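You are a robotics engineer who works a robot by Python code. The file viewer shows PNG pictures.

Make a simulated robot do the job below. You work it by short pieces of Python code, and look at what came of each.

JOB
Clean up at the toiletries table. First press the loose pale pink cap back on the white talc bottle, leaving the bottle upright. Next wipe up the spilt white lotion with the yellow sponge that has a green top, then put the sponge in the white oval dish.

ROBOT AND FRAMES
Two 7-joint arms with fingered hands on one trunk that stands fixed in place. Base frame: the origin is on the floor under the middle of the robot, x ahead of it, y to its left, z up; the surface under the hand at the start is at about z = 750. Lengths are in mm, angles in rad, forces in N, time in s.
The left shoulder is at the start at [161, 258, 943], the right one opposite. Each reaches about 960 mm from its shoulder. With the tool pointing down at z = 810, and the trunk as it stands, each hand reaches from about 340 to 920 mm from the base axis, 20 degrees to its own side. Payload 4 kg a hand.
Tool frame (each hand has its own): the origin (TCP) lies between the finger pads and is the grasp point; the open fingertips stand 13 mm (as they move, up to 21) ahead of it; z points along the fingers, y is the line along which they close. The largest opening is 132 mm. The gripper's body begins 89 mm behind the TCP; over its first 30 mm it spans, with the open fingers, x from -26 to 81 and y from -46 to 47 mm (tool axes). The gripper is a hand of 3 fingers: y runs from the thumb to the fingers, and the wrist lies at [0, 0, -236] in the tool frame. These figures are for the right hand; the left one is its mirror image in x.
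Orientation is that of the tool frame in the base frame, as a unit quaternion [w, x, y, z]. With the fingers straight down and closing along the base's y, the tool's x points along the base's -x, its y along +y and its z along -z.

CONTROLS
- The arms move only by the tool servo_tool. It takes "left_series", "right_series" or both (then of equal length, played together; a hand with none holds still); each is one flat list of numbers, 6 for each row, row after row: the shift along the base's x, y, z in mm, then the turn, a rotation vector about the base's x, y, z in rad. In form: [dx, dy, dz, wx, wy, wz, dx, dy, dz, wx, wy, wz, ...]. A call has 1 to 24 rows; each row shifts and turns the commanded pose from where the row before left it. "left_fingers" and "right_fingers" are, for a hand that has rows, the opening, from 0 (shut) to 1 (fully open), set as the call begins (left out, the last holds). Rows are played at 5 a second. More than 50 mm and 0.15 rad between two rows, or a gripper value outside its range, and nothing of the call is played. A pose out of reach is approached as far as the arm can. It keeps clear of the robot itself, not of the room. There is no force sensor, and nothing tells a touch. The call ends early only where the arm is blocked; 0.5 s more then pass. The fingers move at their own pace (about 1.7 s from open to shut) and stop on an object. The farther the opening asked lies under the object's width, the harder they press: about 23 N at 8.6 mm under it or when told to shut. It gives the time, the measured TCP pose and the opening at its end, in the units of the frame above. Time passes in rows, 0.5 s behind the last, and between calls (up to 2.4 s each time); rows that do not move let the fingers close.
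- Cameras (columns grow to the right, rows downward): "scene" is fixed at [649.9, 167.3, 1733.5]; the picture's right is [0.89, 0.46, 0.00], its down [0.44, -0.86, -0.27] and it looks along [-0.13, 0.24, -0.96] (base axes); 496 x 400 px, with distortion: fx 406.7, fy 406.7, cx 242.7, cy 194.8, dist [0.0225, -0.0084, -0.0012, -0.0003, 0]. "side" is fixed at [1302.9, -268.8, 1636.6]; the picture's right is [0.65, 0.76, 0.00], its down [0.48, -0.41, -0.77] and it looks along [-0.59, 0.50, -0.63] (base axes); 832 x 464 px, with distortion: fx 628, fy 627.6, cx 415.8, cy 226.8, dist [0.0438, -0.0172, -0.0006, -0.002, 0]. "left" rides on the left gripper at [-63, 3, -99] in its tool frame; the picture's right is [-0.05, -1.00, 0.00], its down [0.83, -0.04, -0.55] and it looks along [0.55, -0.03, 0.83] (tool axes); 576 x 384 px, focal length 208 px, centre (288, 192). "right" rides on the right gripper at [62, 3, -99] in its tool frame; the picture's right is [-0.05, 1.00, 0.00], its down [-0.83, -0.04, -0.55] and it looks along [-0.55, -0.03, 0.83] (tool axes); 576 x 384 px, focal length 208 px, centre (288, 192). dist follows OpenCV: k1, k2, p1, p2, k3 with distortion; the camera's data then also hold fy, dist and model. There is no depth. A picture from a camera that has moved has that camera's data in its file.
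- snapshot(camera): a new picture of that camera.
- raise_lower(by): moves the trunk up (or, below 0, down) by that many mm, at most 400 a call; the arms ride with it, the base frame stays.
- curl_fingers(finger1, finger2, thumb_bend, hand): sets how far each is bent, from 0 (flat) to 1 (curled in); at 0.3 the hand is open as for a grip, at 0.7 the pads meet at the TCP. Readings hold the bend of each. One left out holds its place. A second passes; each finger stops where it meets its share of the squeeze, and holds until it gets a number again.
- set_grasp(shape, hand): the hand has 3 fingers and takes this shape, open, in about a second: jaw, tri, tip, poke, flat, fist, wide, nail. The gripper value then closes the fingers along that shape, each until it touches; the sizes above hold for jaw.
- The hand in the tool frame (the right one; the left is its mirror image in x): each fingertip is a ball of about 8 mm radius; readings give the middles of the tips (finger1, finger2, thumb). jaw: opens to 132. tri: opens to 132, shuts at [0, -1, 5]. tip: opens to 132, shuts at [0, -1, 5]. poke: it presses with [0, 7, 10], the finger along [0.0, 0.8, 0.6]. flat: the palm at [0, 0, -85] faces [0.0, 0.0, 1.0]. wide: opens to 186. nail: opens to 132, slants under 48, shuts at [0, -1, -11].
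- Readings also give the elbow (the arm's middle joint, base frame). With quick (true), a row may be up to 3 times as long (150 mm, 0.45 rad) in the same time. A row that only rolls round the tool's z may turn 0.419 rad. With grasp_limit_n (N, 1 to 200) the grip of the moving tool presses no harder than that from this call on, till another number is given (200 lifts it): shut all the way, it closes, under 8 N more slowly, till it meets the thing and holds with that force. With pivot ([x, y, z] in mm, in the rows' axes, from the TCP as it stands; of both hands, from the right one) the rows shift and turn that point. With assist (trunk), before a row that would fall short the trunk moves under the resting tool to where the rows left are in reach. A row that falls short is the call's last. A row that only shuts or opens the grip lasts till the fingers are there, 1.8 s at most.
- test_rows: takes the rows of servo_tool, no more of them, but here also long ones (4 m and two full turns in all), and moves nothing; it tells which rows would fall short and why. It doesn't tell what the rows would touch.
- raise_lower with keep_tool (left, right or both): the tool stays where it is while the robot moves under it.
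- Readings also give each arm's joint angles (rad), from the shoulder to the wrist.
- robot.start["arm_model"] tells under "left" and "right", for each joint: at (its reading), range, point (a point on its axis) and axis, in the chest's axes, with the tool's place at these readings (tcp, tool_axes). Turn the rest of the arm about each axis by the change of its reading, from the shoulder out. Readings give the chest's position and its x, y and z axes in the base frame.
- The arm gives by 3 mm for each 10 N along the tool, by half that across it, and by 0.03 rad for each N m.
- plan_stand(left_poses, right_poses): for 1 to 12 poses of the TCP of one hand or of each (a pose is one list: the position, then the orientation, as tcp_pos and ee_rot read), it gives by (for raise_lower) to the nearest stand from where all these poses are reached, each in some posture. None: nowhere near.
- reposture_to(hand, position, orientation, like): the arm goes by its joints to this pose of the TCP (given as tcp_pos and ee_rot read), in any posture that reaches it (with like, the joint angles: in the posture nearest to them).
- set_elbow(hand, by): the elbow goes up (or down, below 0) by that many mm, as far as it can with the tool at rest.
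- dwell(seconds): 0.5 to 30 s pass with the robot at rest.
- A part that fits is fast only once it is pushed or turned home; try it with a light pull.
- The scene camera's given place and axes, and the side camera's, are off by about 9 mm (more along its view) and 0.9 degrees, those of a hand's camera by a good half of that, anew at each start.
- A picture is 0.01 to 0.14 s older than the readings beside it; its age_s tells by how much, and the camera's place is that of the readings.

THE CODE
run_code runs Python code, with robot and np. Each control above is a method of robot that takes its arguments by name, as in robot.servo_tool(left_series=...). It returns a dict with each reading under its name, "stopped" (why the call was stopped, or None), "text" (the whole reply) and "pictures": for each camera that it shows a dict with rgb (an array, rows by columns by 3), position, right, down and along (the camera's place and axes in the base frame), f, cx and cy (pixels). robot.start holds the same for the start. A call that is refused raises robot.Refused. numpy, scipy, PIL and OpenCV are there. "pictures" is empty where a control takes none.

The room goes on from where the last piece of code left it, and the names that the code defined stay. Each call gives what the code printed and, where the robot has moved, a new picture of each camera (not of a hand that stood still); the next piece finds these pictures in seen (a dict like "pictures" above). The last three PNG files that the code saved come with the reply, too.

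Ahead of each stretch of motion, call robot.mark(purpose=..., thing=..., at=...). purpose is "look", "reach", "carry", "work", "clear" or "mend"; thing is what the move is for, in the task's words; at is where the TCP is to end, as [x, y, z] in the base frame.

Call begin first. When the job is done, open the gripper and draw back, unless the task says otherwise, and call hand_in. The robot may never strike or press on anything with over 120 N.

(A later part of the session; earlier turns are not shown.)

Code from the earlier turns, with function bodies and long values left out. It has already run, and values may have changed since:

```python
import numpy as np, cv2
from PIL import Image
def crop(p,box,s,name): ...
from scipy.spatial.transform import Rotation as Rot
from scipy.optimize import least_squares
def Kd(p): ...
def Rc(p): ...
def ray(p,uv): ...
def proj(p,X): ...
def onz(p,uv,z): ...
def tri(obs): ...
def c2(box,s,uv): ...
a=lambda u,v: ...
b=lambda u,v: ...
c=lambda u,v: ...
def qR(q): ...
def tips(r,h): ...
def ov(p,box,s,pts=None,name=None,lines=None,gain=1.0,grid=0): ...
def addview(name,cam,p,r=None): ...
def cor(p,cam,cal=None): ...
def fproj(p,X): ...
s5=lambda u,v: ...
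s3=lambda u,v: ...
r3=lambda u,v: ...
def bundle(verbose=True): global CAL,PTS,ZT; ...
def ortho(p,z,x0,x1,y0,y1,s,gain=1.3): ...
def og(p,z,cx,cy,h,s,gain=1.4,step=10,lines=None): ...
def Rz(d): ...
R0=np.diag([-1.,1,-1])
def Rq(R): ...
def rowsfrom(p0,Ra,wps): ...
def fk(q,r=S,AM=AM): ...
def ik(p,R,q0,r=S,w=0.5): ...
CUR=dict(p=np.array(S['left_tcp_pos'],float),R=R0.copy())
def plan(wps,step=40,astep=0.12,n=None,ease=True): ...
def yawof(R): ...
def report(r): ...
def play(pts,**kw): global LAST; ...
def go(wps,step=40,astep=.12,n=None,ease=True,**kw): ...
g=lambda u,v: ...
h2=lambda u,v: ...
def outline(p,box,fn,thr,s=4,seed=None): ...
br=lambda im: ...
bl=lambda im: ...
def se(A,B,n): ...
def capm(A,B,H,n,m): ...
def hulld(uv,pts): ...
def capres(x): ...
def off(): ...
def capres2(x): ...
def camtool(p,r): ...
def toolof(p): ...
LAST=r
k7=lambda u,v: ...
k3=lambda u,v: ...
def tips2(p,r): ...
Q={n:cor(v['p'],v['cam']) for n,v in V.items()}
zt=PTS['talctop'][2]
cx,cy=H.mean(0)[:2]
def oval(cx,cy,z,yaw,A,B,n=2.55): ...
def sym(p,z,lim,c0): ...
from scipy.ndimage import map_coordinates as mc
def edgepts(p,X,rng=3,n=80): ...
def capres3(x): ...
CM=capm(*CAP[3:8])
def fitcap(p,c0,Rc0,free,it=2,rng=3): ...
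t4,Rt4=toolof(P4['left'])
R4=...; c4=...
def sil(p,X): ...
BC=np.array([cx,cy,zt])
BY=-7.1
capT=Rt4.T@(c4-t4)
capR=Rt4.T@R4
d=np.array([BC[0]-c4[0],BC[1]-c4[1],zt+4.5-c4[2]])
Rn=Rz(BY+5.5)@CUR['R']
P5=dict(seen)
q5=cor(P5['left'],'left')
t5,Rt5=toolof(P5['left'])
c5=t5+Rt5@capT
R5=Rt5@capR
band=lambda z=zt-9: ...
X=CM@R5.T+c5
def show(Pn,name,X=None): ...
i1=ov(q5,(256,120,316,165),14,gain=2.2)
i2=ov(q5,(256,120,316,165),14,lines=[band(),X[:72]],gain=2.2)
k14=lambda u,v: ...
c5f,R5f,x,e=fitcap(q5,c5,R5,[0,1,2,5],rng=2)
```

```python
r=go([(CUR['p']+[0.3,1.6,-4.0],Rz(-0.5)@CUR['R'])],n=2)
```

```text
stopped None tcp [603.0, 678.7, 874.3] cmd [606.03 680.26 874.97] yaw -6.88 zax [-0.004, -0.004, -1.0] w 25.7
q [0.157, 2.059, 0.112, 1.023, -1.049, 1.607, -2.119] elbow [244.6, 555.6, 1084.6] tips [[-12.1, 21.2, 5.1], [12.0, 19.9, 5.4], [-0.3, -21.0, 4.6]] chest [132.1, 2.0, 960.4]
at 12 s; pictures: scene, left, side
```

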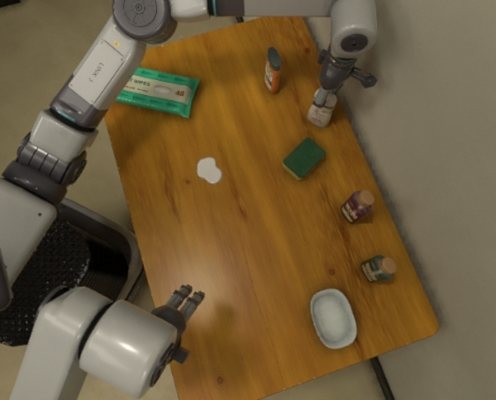

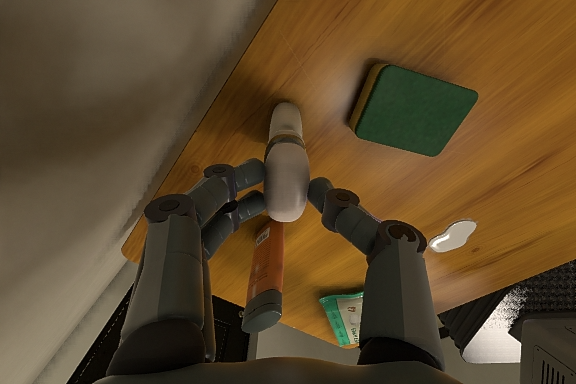

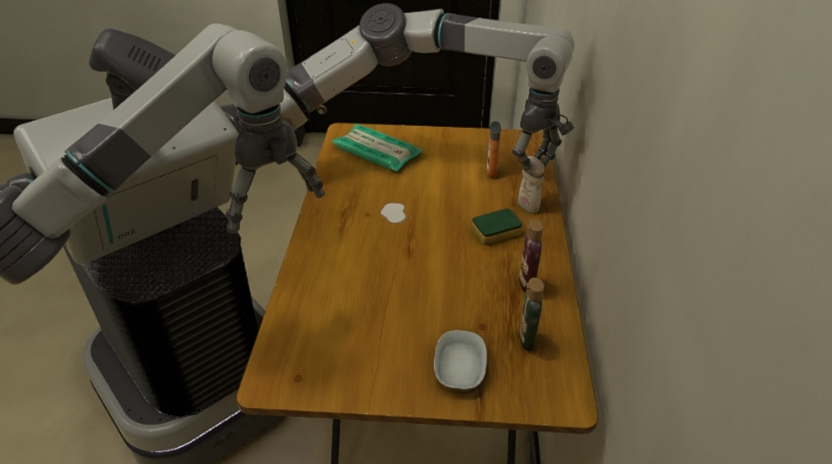

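```python
def chk():
    global q6,t6,Rt6,c6,P6
    P6=dict(seen);q6=cor(P6['left'],'left');t6,Rt6=toolof(P6['left']);print('tool',t6,yawof(Rt6),Rt6[:,2].round(4).tolist())
    c6=t6+Rt6@capT;R6=Rt6@capR;print('cap rel',Rz(BY).T@(c6-BC),Rot.from_matrix(R6).as_rotvec(degrees=True))
    X=CM@R6.T+c6;show(P6,'a.png',X)
    i1=ov(q6,(256,120,316,165),14,gain=2.2);i2=ov(q6,(256,120,316,165),14,lines=[band(),X[:72]],gain=2.2)
    Image.fromarray(np.vstack([i1,i2])).save('b.png')
chk()
```

```text
tool [601.99 677.69 873.77] -6.852084613363447 [-0.0047, -0.0042, -1.0]
cap rel [-1.26 -1.45 -0.9 ] [ 0.06  0.28 -7.17]
at 12 s; pictures: a.png, b.png
```

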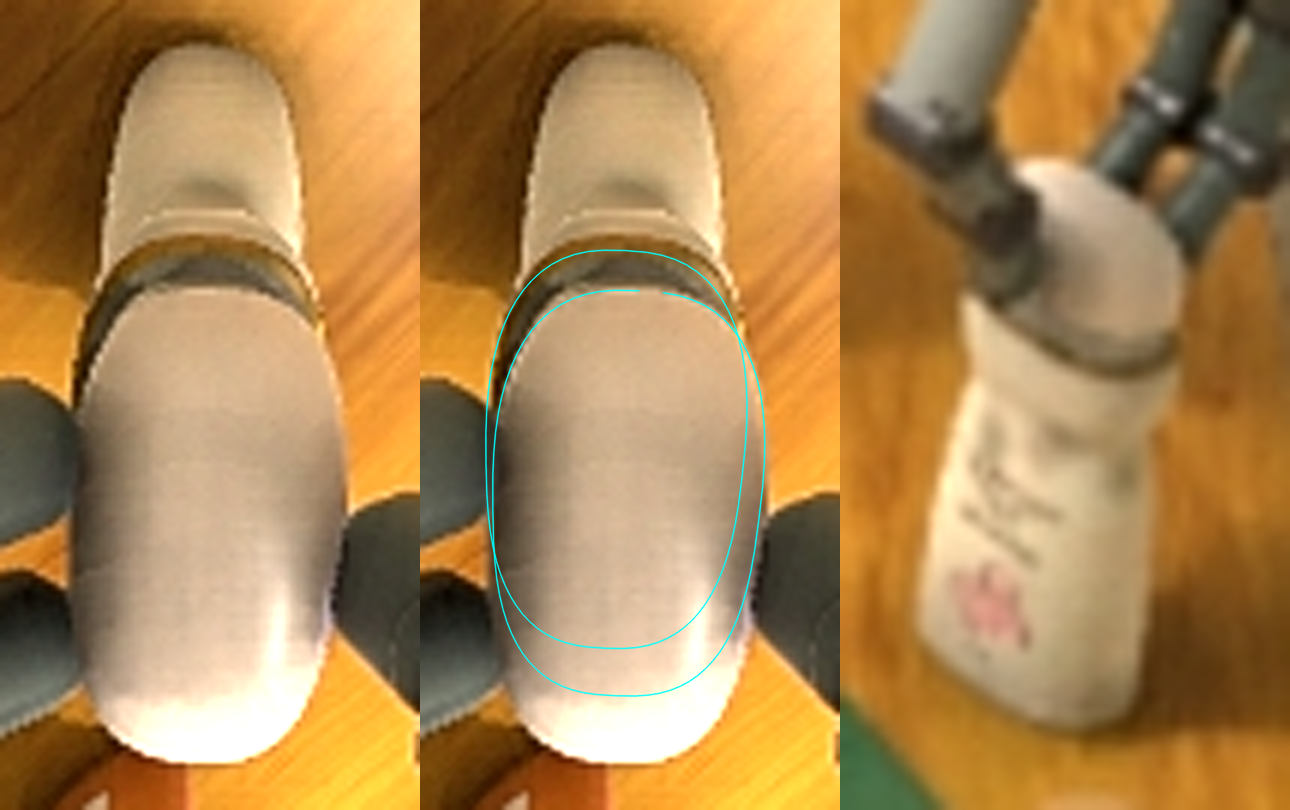

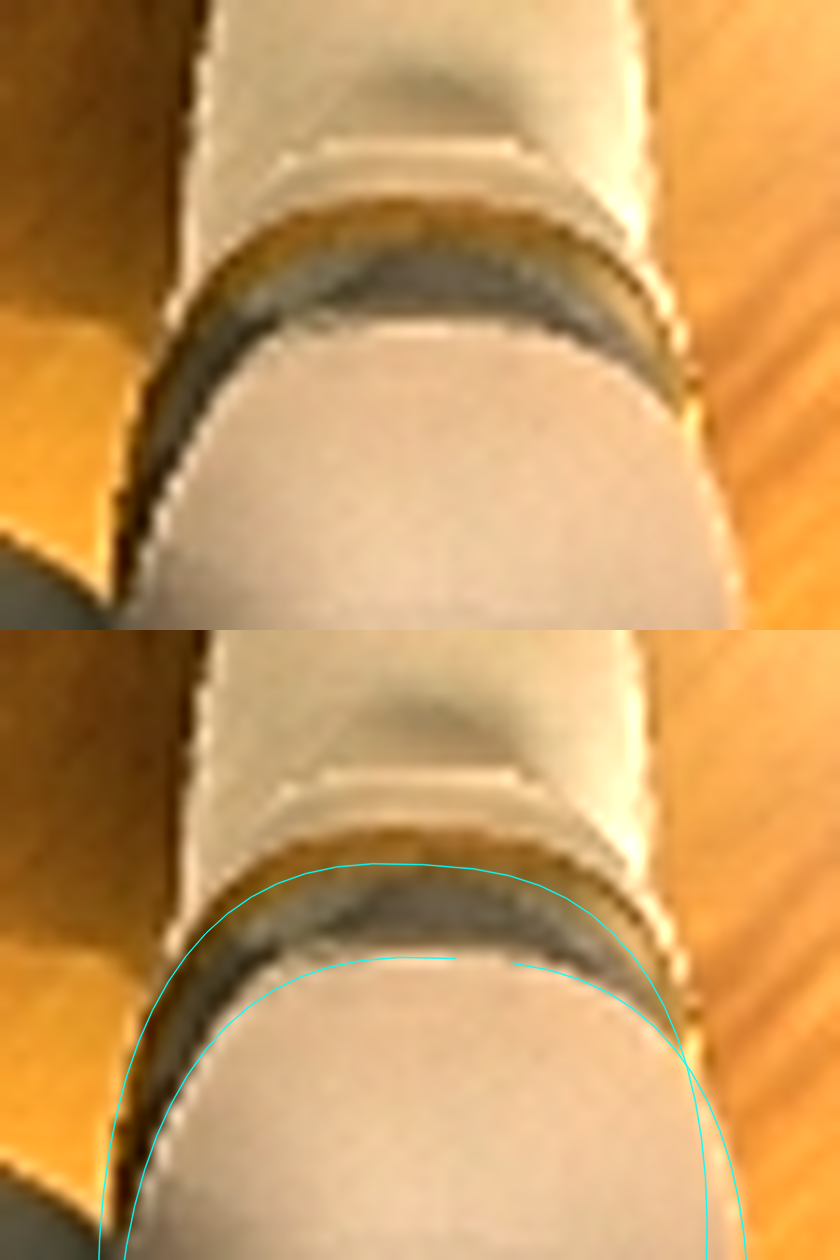

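```python
def bandfit(q,zb=849.0,angs=np.radians(np.arange(-48,49,6)),A=26.6,B=15.2,n=2.6,c0=(0,0)):
    im=cv2.GaussianBlur(np.asarray(q['rgb']).astype(np.float32),(0,0),.5)
    gold=(im[...,0]-im[...,2])/(im[...,0]+im[...,2]+10)
    pts=[]
    for a_ in angs:
        e=np.array([A*np.abs(np.cos(a_))**(2/n),B*np.sign(a_)*np.abs(np.sin(a_))**(2/n)])
        nn=np.array([np.abs(e[0]/A)**(n-1)/A,np.sign(e[1])*np.abs(e[1]/B)**(n-1)/B]);nn/=np.linalg.norm(nn)
        d=np.arange(-4,4,.05);L=e+d[:,None]*nn+c0
        uv=fproj(q,np.c_[L,0*d]@Rz(BY).T+[BC[0],BC[1],zb]);v=mc(gold,uv[:,::-1].T,order=1)
        gg=v[10:]-v[:-10];i=np.argmax(gg[:120]);pts.append(L[5+i])   # inner edge of the gold band
    pts=np.array(pts)
    f=lambda x:(np.abs((pts[:,0]-x[0])/25.2)**n+np.abs((pts[:,1]-x[1])/14.0)**n)**(1/n)*20-20
    s=least_squares(f,[0,0],loss='soft_l1',f_scale=.3);return s.x,np.abs(s.fun).mean(),pts
for nm,q in [('l4',Q['l4']),('5',q5),('6',q6)]:
    x,e,pts=bandfit(q,851.5);print(nm,x,round(e,2))
print(pts)
```

```text
l4 [ 1.31 -0.77] 0.96
5 [1.66 0.06] 0.53
6 [ 1.23 -0.93] 0.76
[[ 19.77 -12.59]
 [ 22.04 -12.5 ]
 [ 23.92 -11.66]
 [ 25.46 -10.38]
 [ 24.18  -7.2 ]
 [ 25.41  -6.08]
 [ 25.91  -4.48]
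 [ 26.29  -2.65]
 [ 25.65   0.  ]
 [ 25.54   2.57]
 [ 25.33   4.33]
 [ 24.72   5.78]
 [ 24.06   7.12]
 [ 23.07   8.25]
 [ 23.73  11.44]
 [ 20.6   10.28]
 [ 18.99  11.02]]
at 12 s; pictures: none, as the robot has not moved
```

```python
robot.mark(purpose='work',thing='pale pink cap',at=[604,680,864])
p0=CUR['p'].copy()
r=play([(p0+[.7,1.2,-1.5],CUR['R']),(p0+[.7,1.2,-4],CUR['R']),(p0+[.7,1.2,-7],CUR['R']),(p0+[.7,1.2,-10],CUR['R'])])
```

```text
stopped None tcp [604.5, 680.2, 865.7] cmd [606.73 681.46 864.97] yaw -6.88 zax [-0.004, -0.004, -1.0] w 25.7
q [0.15, 2.051, 0.108, 1.03, -1.052, 1.593, -2.119] elbow [242.1, 558.5, 1082.4] tips [[-12.1, 21.2, 5.1], [12.0, 19.9, 5.4], [-0.3, -21.0, 4.6]] chest [132.1, 2.0, 960.5]
at 13 s; pictures: scene, left, side
```

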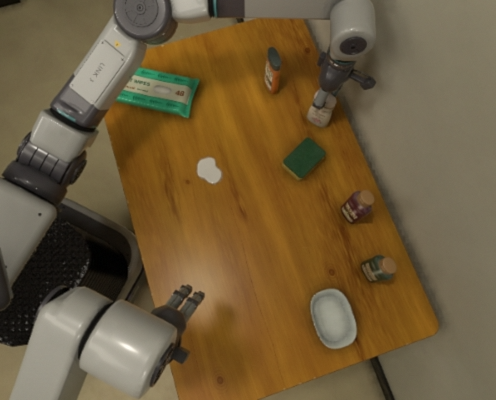

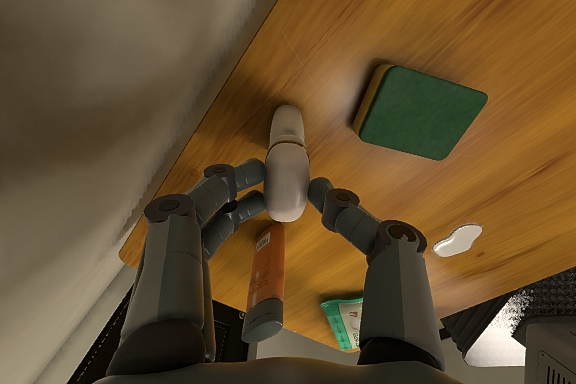

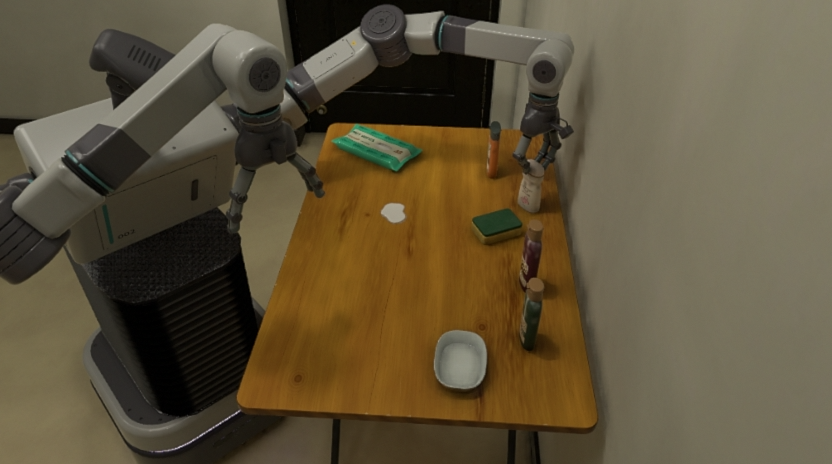

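```python
chk()
```

```text
tool [602.83 680.41 865.91] -6.897365730970534 [-0.0053, -0.0044, -1.0]
cap rel [-0.78  1.35 -8.76] [ 0.04  0.32 -7.22]
at 13 s; pictures: a.png, b.png
```

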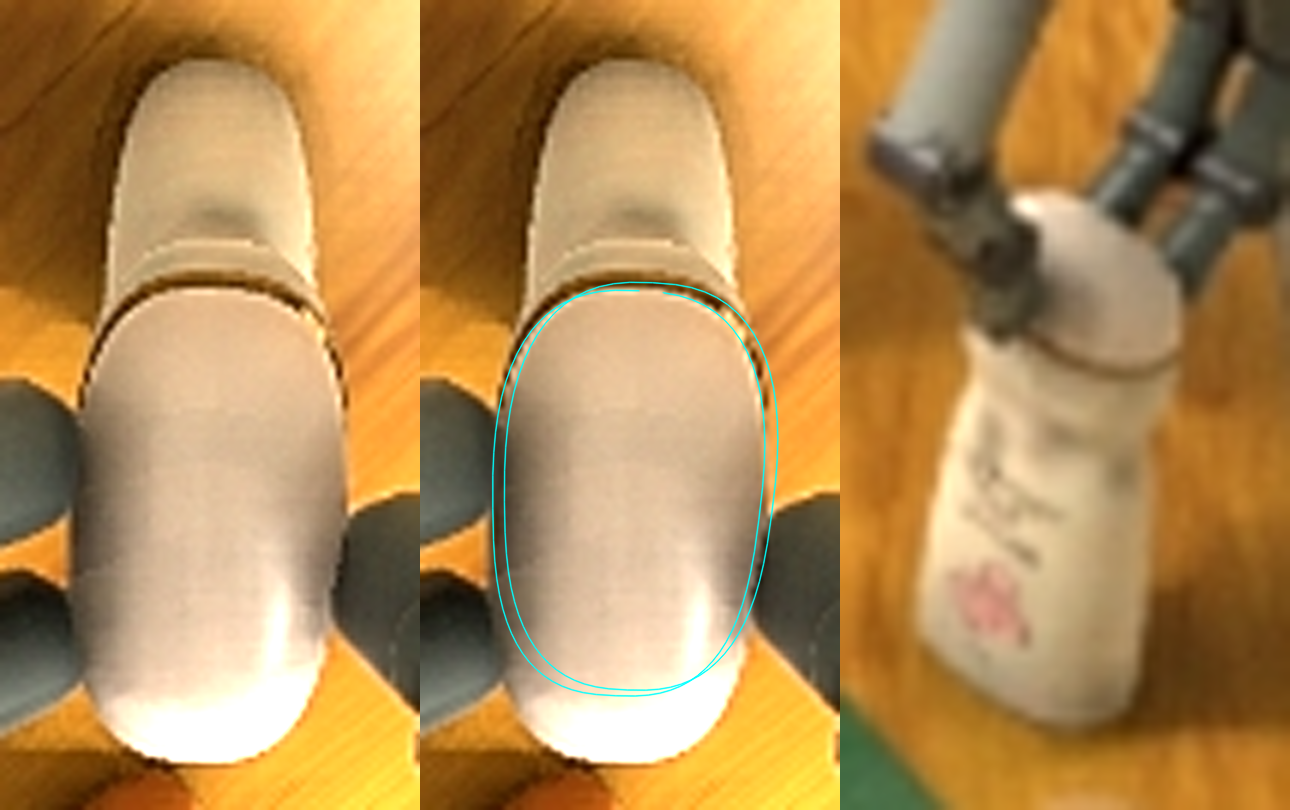

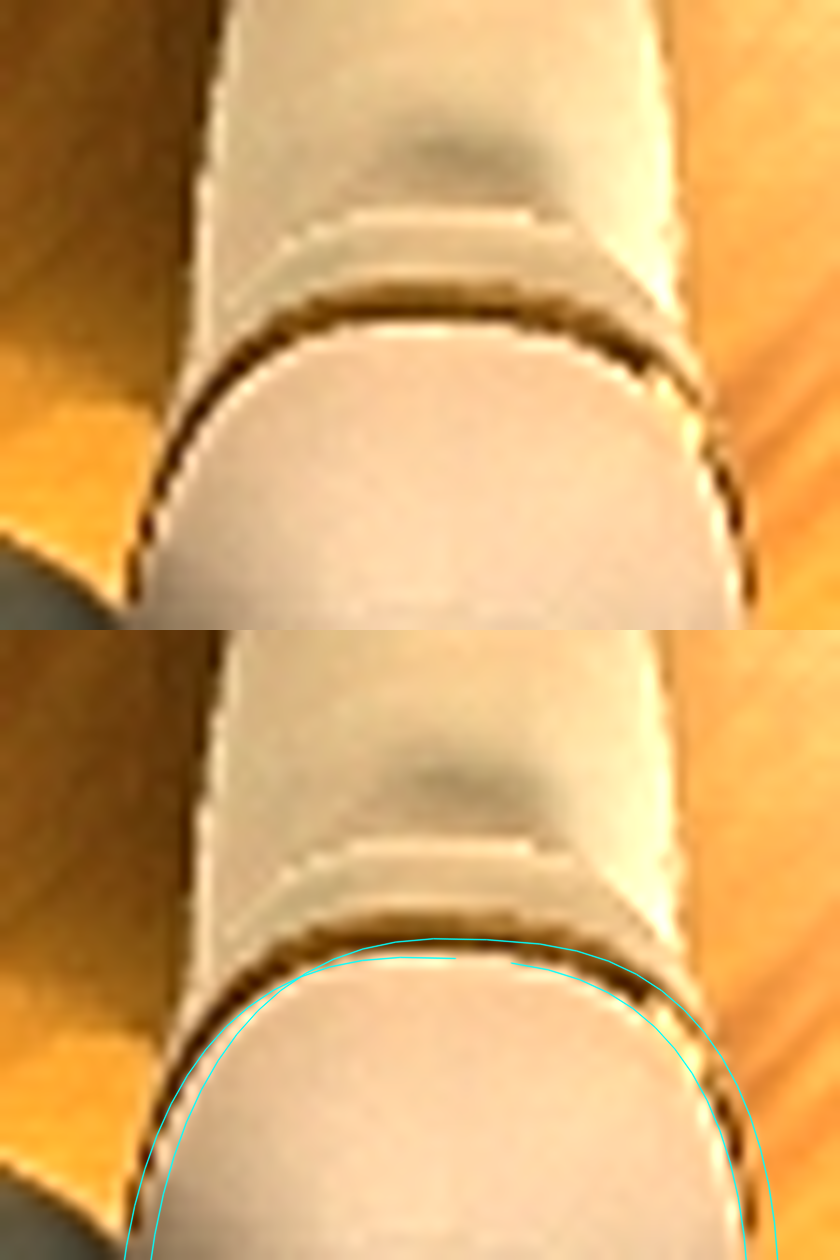

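```python
p0=CUR['p'].copy()
r=play([(p0+[0,0,-z],CUR['R']) for z in (2.5,5,7.5,10)],grasp_limit_n=200)
```

```text
stopped None tcp [604.0, 678.9, 864.1] cmd [606.73 681.46 854.97] yaw -6.88 zax [0.004, -0.0, -1.0] w 26.4
q [0.141, 2.049, 0.112, 1.031, -1.051, 1.58, -2.117] elbow [244.8, 559.7, 1080.3] tips [[-11.7, 21.5, 4.0], [12.7, 20.5, 4.2], [-0.3, -21.0, 4.6]] chest [130.4, 1.2, 961.1]
at 14 s; pictures: scene, side
```

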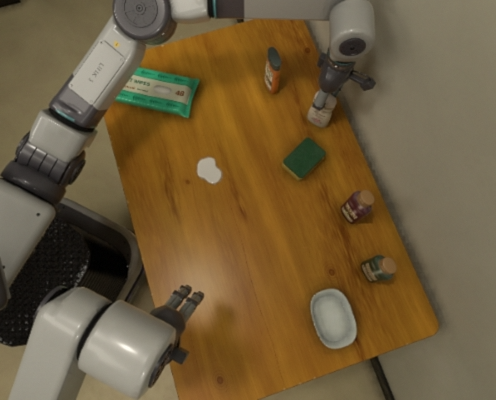

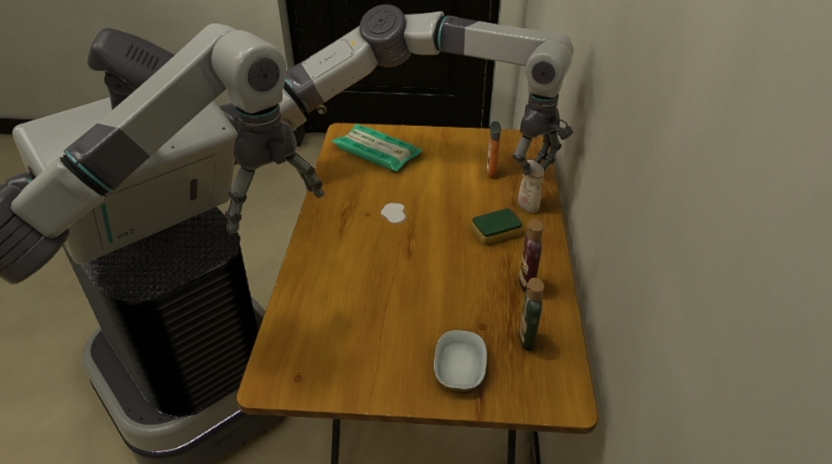

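```python
P7=P6;chk()
```

```text
tool [604.27 680.04 863.22] -6.8959937011812436 [0.0012, -0.0011, -1.0]
cap rel [  0.79   1.22 -11.45] [ 0.26 -0.04 -7.22]
at 14 s; pictures: a.png, b.png
```

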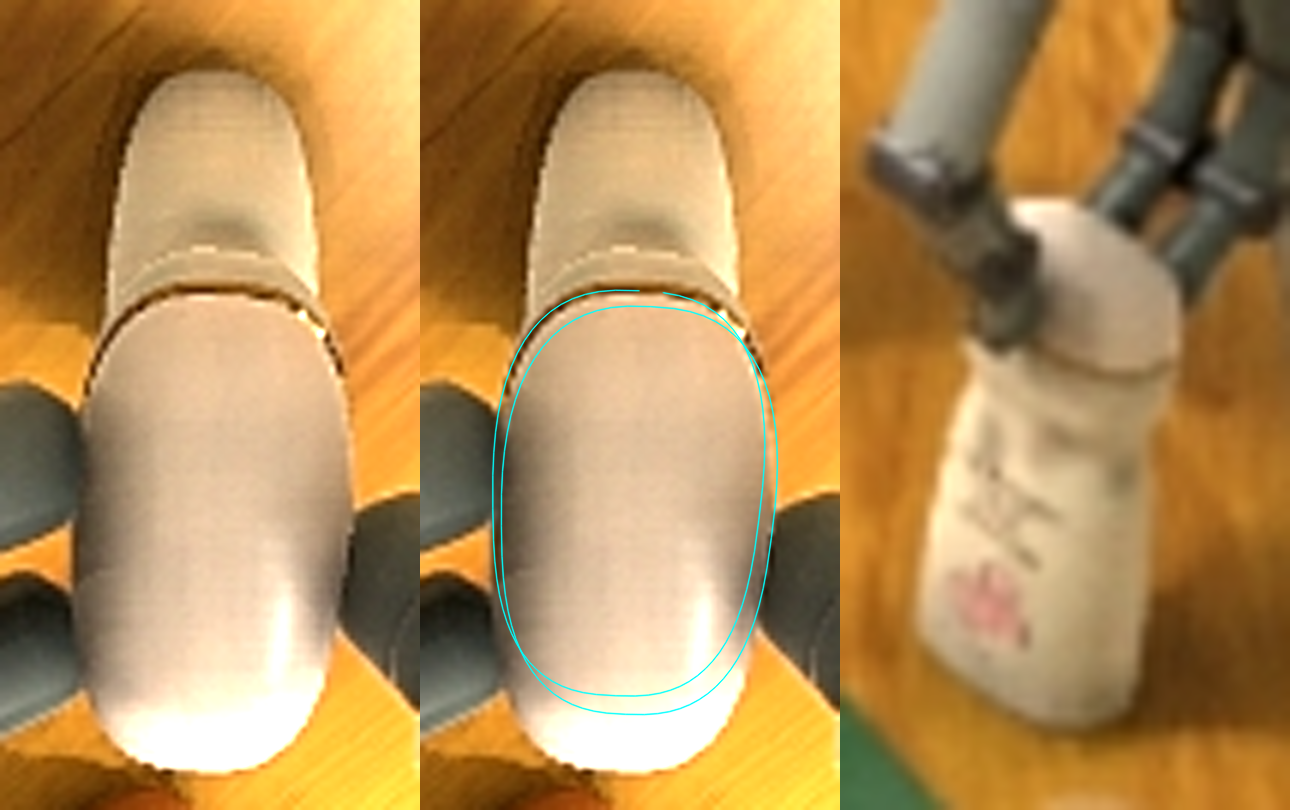

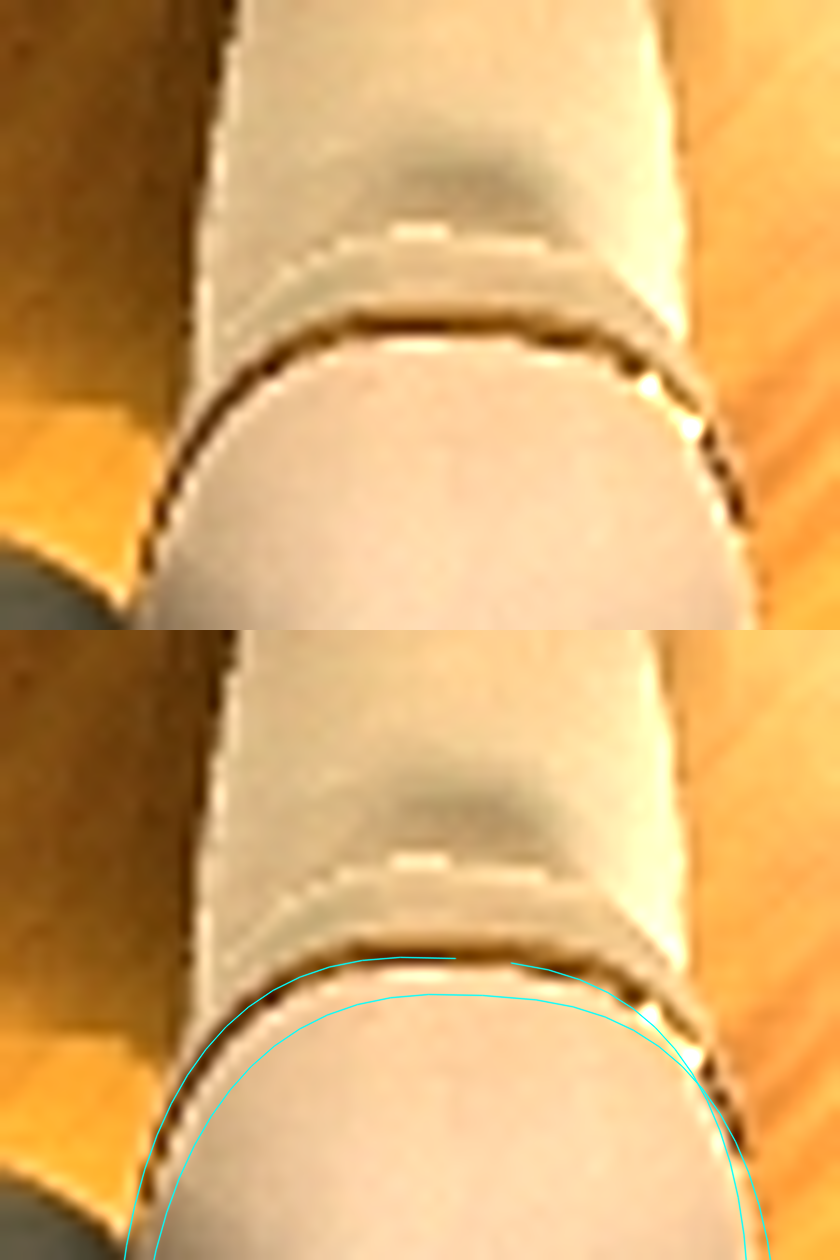

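```python
P8=P6;p0=CUR['p'].copy()
r=play([(p0+[0,0,-z],CUR['R']) for z in (1.7,3.4)])
sn=robot.snapshot(camera='left')['pictures']['left'];print(toolof(sn)[0])
ims=[ov(cor(p_,'left'),(256,120,316,165),9,gain=2.2) for p_ in (P7['left'],P8['left'],sn)]
Image.fromarray(np.hstack(ims)).save('a.png')
```

```text
stopped None tcp [603.9, 679.2, 863.6] cmd [606.73 681.46 851.57] yaw -7.00 zax [0.004, -0.0, -1.0] w 26.7
q [0.141, 2.046, 0.11, 1.03, -1.051, 1.578, -2.119] elbow [243.8, 560.1, 1081.8] tips [[-11.7, 21.5, 4.0], [12.7, 20.5, 4.2], [-0.3, -21.0, 4.6]] chest [129.3, 1.1, 959.9]
[603.63 679.43 862.95]
at 15 s; pictures: scene, side, a.png
```

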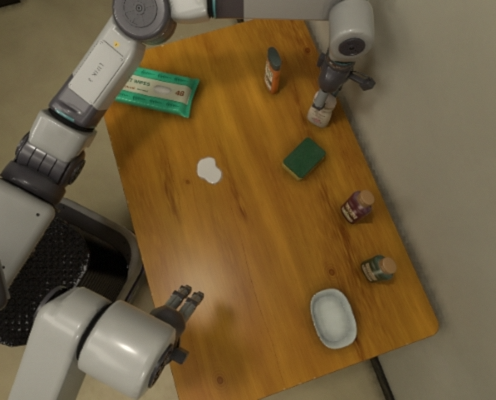

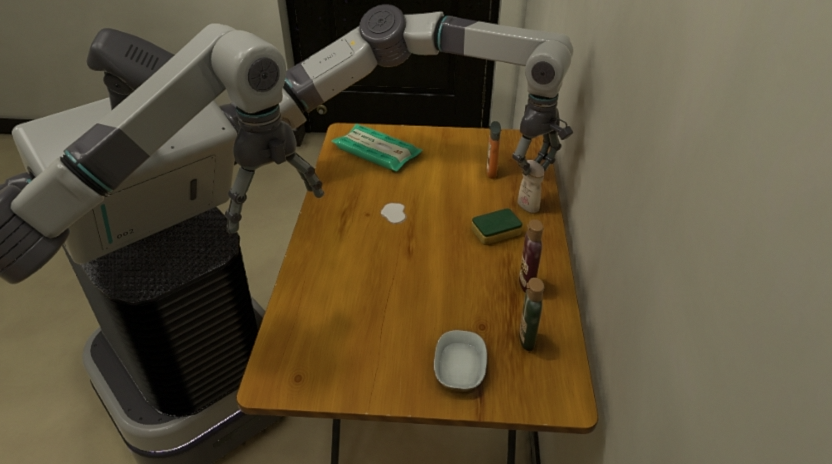

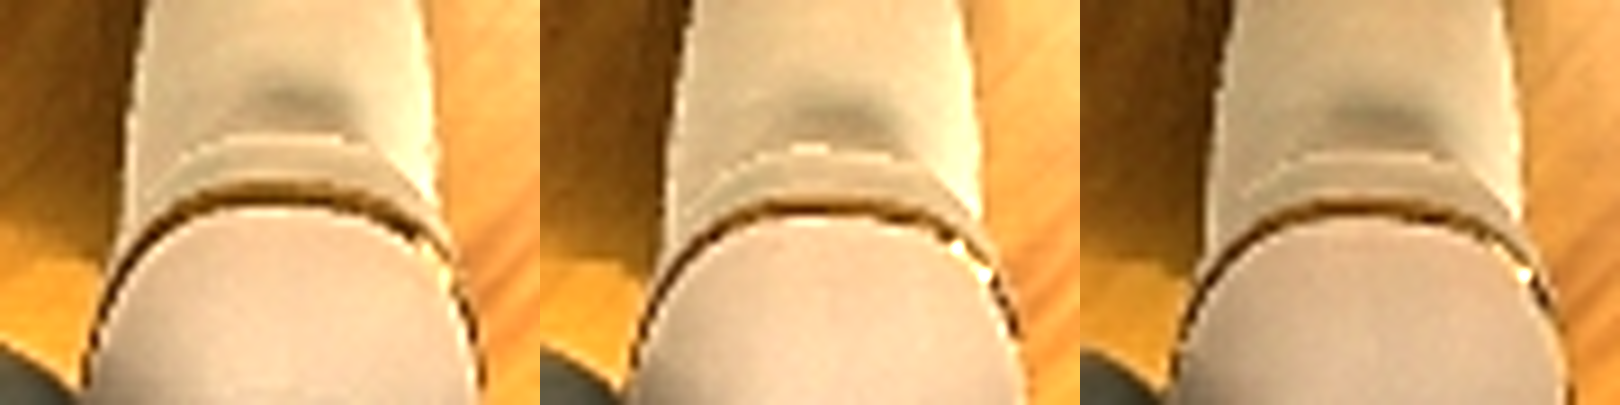

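```python
P9=dict(left=sn,side=seen['side']);p0=CUR['p'].copy()
r=play([(p0+[0,0,z],CUR['R']) for z in (6,12,15,17.5)])
sn=robot.snapshot(camera='left')['pictures']['left'];sd=robot.snapshot(camera='side')['pictures']['side'];print(toolof(sn)[0])
ims=[ov(cor(p_,'left'),(256,95,316,165),8,gain=2.0) for p_ in (P9['left'],sn)]
ims2=[ov(p_,(510,150,558,220),10,gain=1.8) for p_ in (P9['side'],sd)]
Image.fromarray(np.vstack([np.hstack(ims),np.hstack(ims2)])).save('a.png')
```

```text
stopped None tcp [604.9, 680.5, 869.7] cmd [606.73 681.46 869.07] yaw -6.88 zax [-0.002, -0.004, -1.0] w 26.8
q [0.148, 2.056, 0.112, 1.023, -1.047, 1.599, -2.122] elbow [243.0, 556.1, 1085.2] tips [[-11.7, 21.4, 5.2], [11.8, 20.8, 4.1], [-0.1, -20.4, 2.9]] chest [132.1, 2.8, 960.0]
[603.98 680.01 869.32]
at 16 s; pictures: scene, left, side, a.png
```

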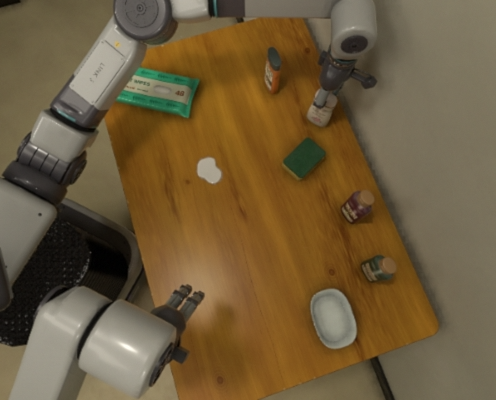

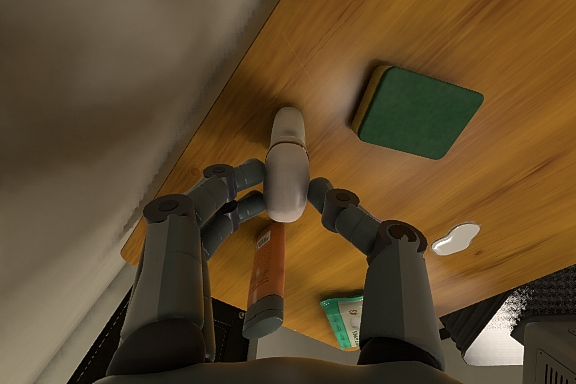

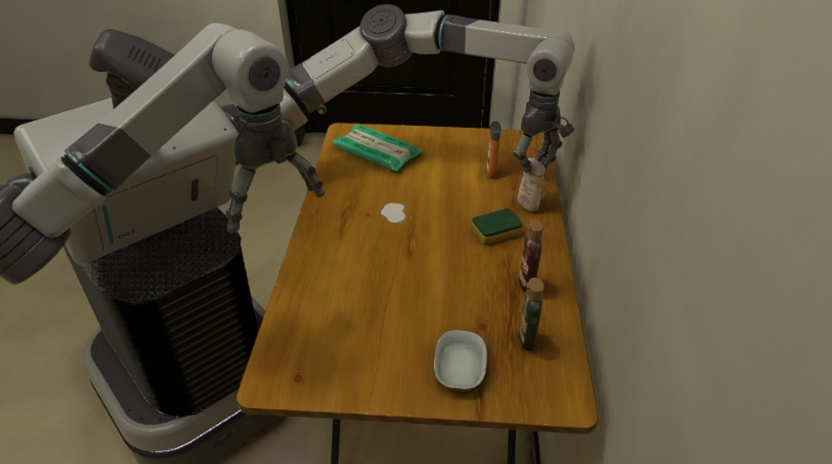

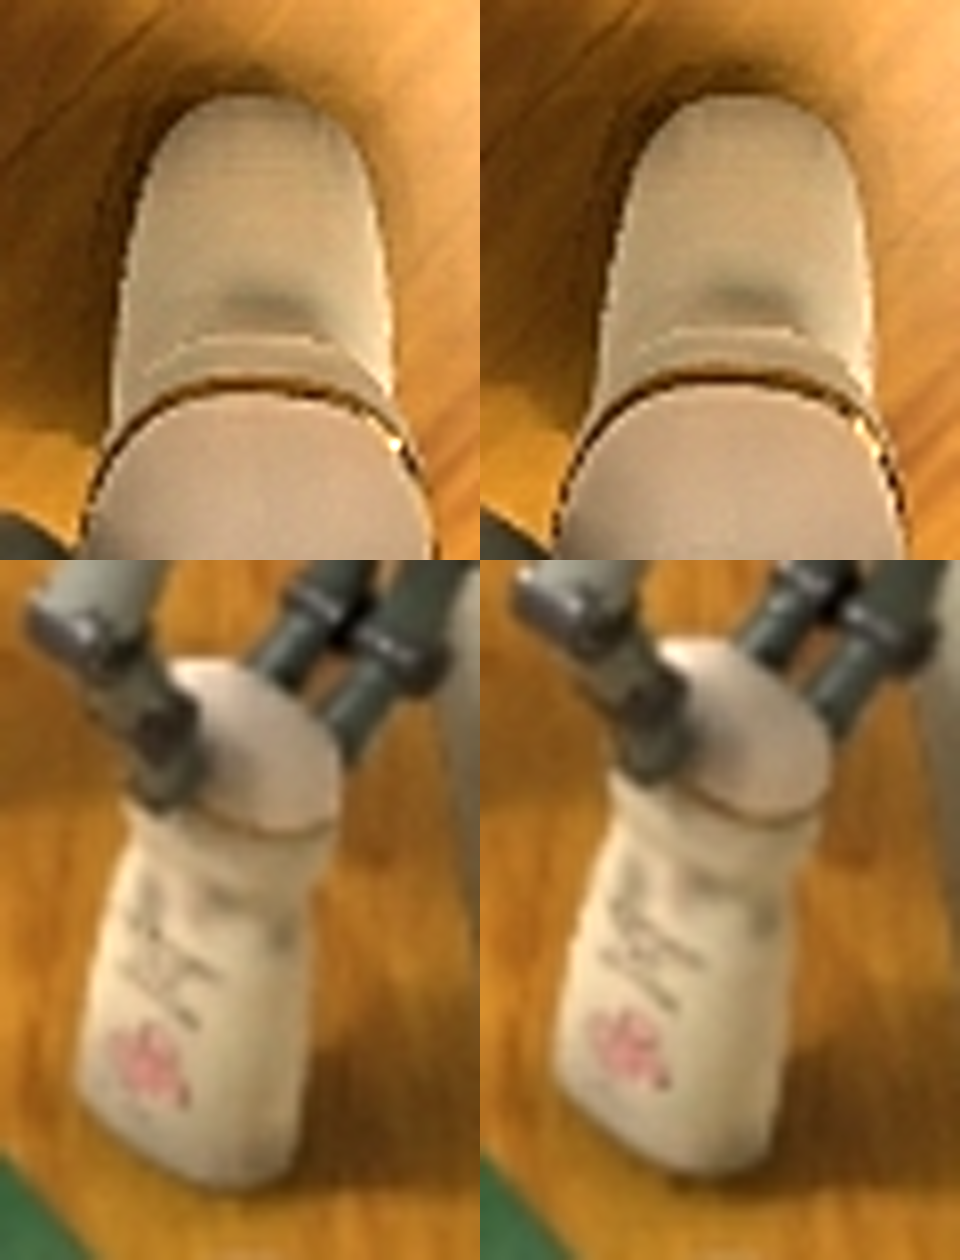

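```python
# sponge top outline
def green(im): return (im[...,1]-im[...,0])/(im[...,1]+im[...,0]+5)
Q['l7']=cor(P7['left'],'left')
OS={'l4':outline(Q['l4'],(340,10,490,135),green,0.04),'l7':outline(Q['l7'],(345,50,500,170),green,0.04),'side':outline(Q['side'],(465,203,530,245),green,0.04),'scene':outline(Q['scene'],(275,130,335,188),green,0.04)}
def rrect(A,B,r):
    L=[]
    for i,(sx,sy) in enumerate([(1,1),(-1,1),(-1,-1),(1,-1)]):
        t=np.linspace(0,np.pi/2,8)+i*np.pi/2;L.append(np.c_[sx*(A-r)+r*np.cos(t),sy*(B-r)+r*np.sin(t)])
    return np.vstack(L)
def spX(x): 
    R_=rrect(*x[4:7]);return np.vstack([np.c_[R_,np.zeros(32)],np.c_[R_,np.full(32,-x[7])]])@Rz(x[3]).T+x[:3]
def f(x): return np.concatenate([hulld(fproj(Q[n],spX(x)),o[::8]) for n,o in OS.items()])
s=least_squares(f,[618,557,780,72,46,31,6,3],bounds=([500,500,760,0,30,20,1,.5],[700,600,800,120,60,40,15,10]),loss='soft_l1',f_scale=.5);print(s.x,np.std(s.fun));SP=s.x
# dish
OD={'side':outline(Q['side'],(425,322,497,398),bl,55),'scene':outline(Q['scene'],(302,280,366,356),bl,60),'right':outline(Q['right'],(330,195,395,248),bl,60)}
def dX(x):
    return np.vstack([np.c_[se(x[4],x[5],x[6]),np.full(72,x[2])],np.c_[se(x[4]-x[7],x[5]-x[7],x[6]),np.full(72,ZT+2)]])@Rz(x[3]).T+[x[0],x[1],0]
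def f(x): return np.r_[np.concatenate([hulld(fproj(Q[n],dX(x)),o[::8]) for n,o in OD.items()]),(x[7]-14)*.3]
s=least_squares(f,[831,243,778,-52,63,46,2.6,14],loss='soft_l1',f_scale=.5);print(s.x,np.std(s.fun));DS=s.x
X=dX(DS)
ims=[ov(Q['side'],(422,320,502,400),7,lines=[X[:72],X[72:]],gain=1.5),ov(Q['scene'],(294,278,374,358),7,lines=[X[:72],X[72:]],gain=1.5)]
ims2=[ov(Q['side'],(422,320,502,400),7,gain=1.5),ov(Q['right'],(330,188,400,258),8,lines=[X[:72],X[72:]],gain=1.5)]
Image.fromarray(np.vstack([np.hstack(ims),np.hstack(ims2)])).save('a.png')
Image.fromarray(np.hstack([og(Q[n],ZT,416,433,60,4,gain=1.2) for n in ['scene','side','left']])).save('b.png')
```

```text
[616.71 557.08 779.4   71.81  47.23  31.9    7.84   3.1 ] 0.5028176844397315
[829.81 241.01 774.34 -47.77  63.11  45.32   2.78  17.77] 0.19235352359867897
at 16 s; pictures: a.png, b.png
```

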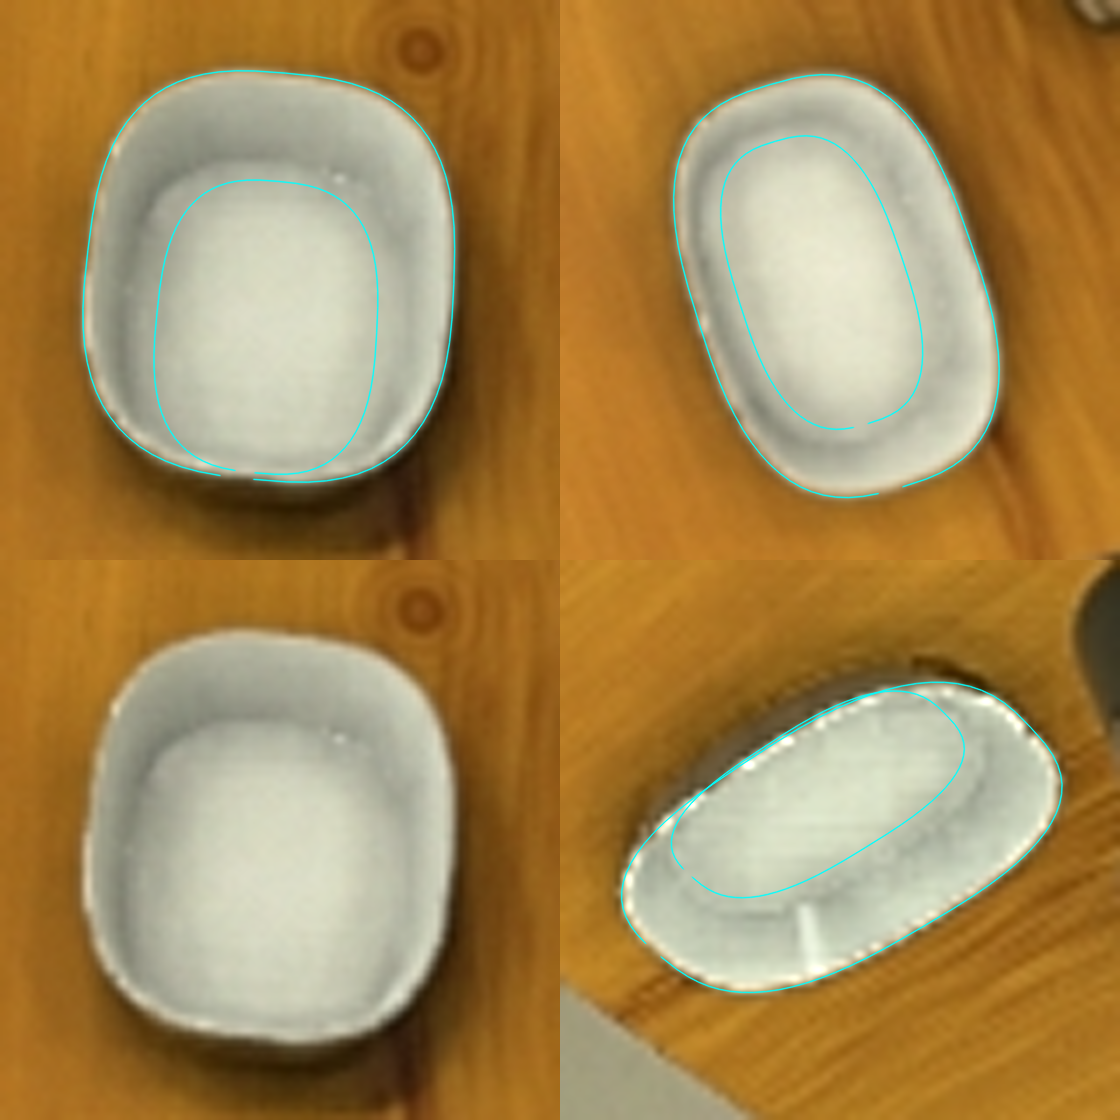

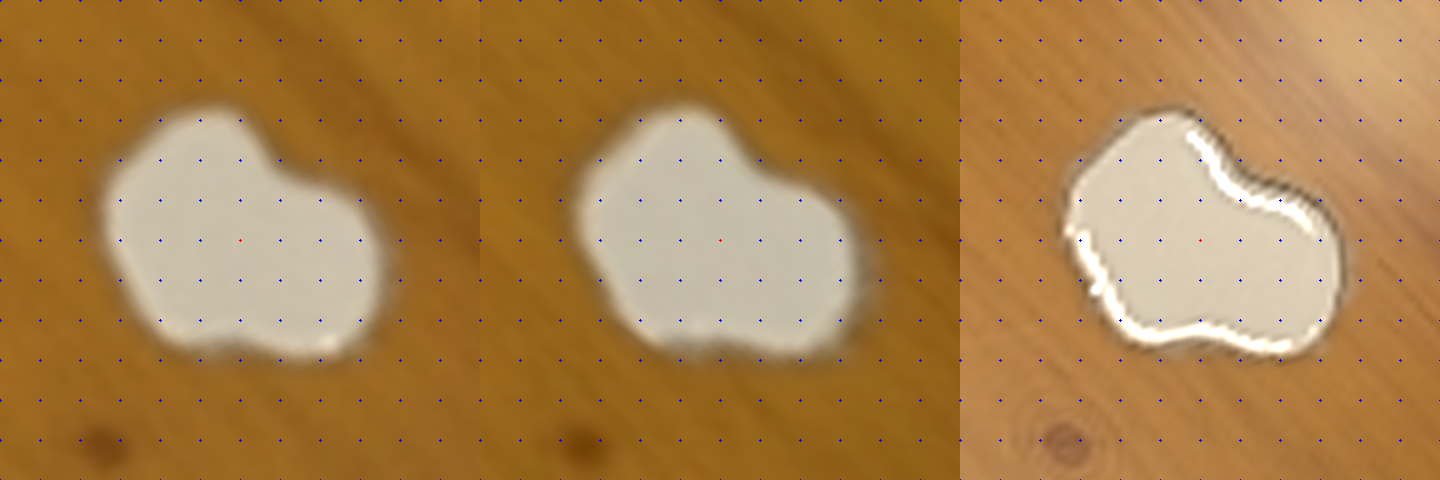

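```python
robot.mark(purpose='work',thing='white talc bottle',at=[604,680,864])
p0=CUR['p'].copy()
r=play([(p0+[0,0,-z],CUR['R']) for z in (3,6.3)])
robot.mark(purpose='clear',thing='white talc bottle',at=[604,680,900])
r=play([(CUR['p'].copy(),CUR['R'])],left_fingers=0.68)
OFF=np.array([2.2,1.0,0])
pts=plan([(CUR['p']+[0,-2,30],CUR['R']),(np.array([609,645,908])+OFF,Rz(15)@R0),(np.array([615,580,885])+OFF,Rz(55)@R0),(np.array([616.7,557,835])+OFF,Rz(71.8)@R0),(np.array([616.7,557,774.5])+OFF,Rz(71.8)@R0)],step=28,astep=.14)
for p_,R_ in pts: print(p_,round(yawof(R_),1))
print(robot.test_rows(left_series=rowsfrom(CUR['p'],CUR['R'],pts))['text'])
```

```text
stopped None tcp [603.9, 679.9, 864.6] cmd [606.73 681.46 862.77] yaw -6.88 zax [-0.002, -0.004, -1.0] w 26.8
q [0.147, 2.051, 0.108, 1.028, -1.049, 1.59, -2.119] elbow [246.2, 557.9, 1085.2] tips [[-11.7, 21.4, 5.2], [11.8, 20.8, 4.1], [-0.1, -20.4, 2.9]] chest [131.7, 2.6, 960.2]
stopped None tcp [604.8, 679.7, 863.9] cmd [606.73 681.46 862.77] yaw -6.88 zax [-0.002, -0.004, -1.0] w 85.9
q [0.145, 2.051, 0.108, 1.03, -1.049, 1.588, -2.119] elbow [244.5, 558.3, 1081.4] tips [[-12.4, 52.5, 5.2], [12.3, 53.6, 4.7], [0.2, -53.7, 4.0]] chest [132.1, 2.9, 960.1]
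[606.73 681.12 876.23] -7.1
[607.27 674.59 899.22] -4.6
[608.88 663.29 904.92] 3.1
[610.43 652.25 907.53] 10.8
[611.81 640.37 907.79] 18.5
[613.11 627.7  905.97] 26.3
[614.33 614.75 902.4 ] 34.0
[615.47 601.88 897.23] 41.7
[616.51 589.48 890.61] 49.4
[617.44 577.94 882.2 ] 57.1
[618.23 567.3  866.26] 64.8
[618.86 558.61 841.8 ] 71.3
[618.9 558.  814.9] 71.8
[618.9  558.   787.97] 71.8
[618.9 558.  774.5] 71.8
every row is in reach
left fingertips at the last pose, as now bent (base frame): [[570.0, 584.0, 770.0], [562.0, 561.0, 770.0], [667.0, 539.0, 771.0]]
at 19 s; pictures: scene, left, side
```

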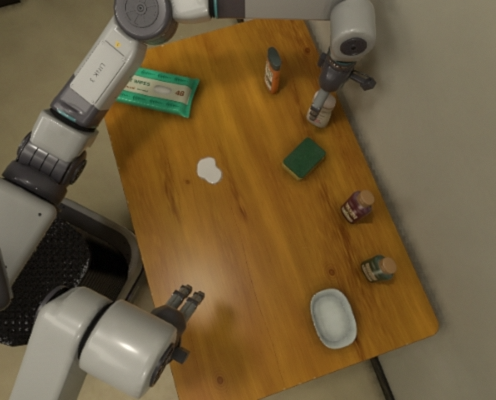

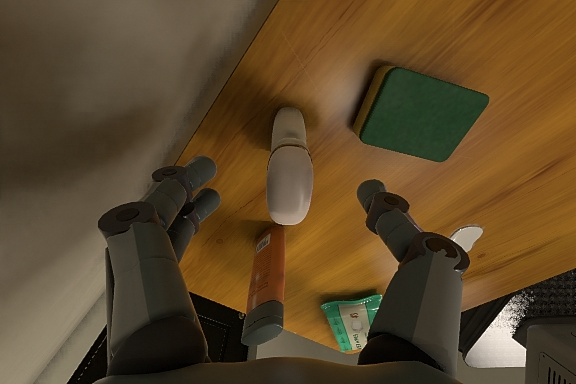

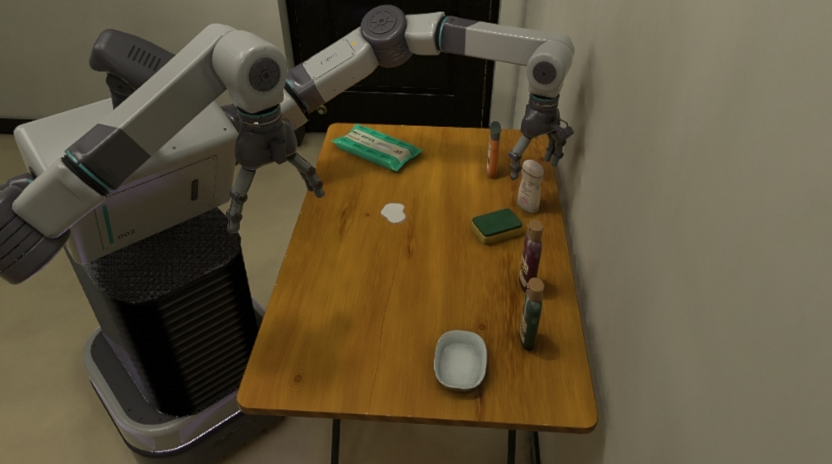

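```python
robot.mark(purpose='reach',thing='yellow sponge with a green top',at=[617,557,774])
r=play(pts)
```

```text
stopped None tcp [616.3, 557.3, 773.6] cmd [618.9 558.  774.5] yaw 71.93 zax [-0.004, -0.001, -1.0] w 85.9
q [0.173, 2.138, -0.054, 1.454, -0.962, 1.278, -0.45] elbow [247.4, 544.8, 1103.8] tips [[-12.4, 52.5, 5.2], [12.3, 53.6, 4.7], [0.2, -53.7, 4.0]] chest [132.2, 2.6, 960.1]
at 22 s; pictures: scene, left, side
```

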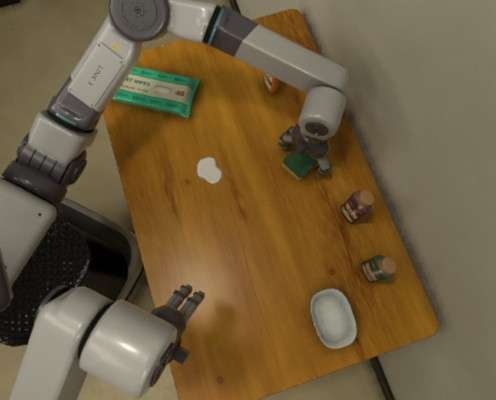

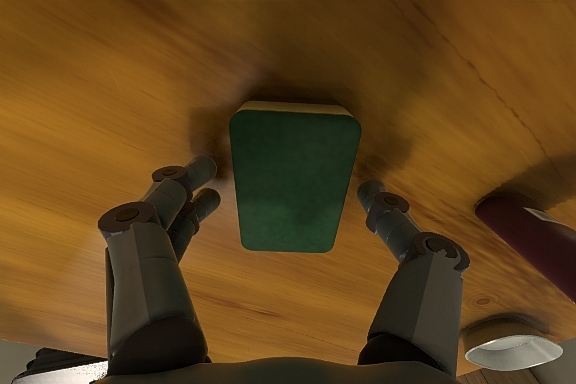

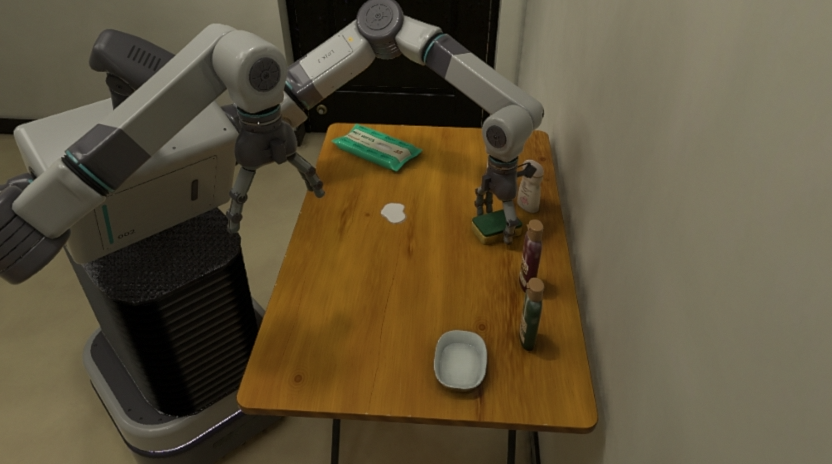

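```python
PS0=dict(seen)
r=play([(CUR['p'].copy(),CUR['R'])]*3,left_fingers=0.0)
```

```text
stopped None tcp [616.3, 557.2, 773.9] cmd [618.9 558.  774.5] yaw 71.93 zax [-0.002, -0.001, -1.0] w 52.8
q [0.173, 2.138, -0.054, 1.452, -0.96, 1.278, -0.45] elbow [247.4, 544.8, 1103.8] tips [[-12.1, 31.5, 5.3], [12.2, 31.0, 6.6], [0.3, -39.2, 3.8]] chest [132.1, 2.5, 960.1]
at 24 s; pictures: scene, left, side
```

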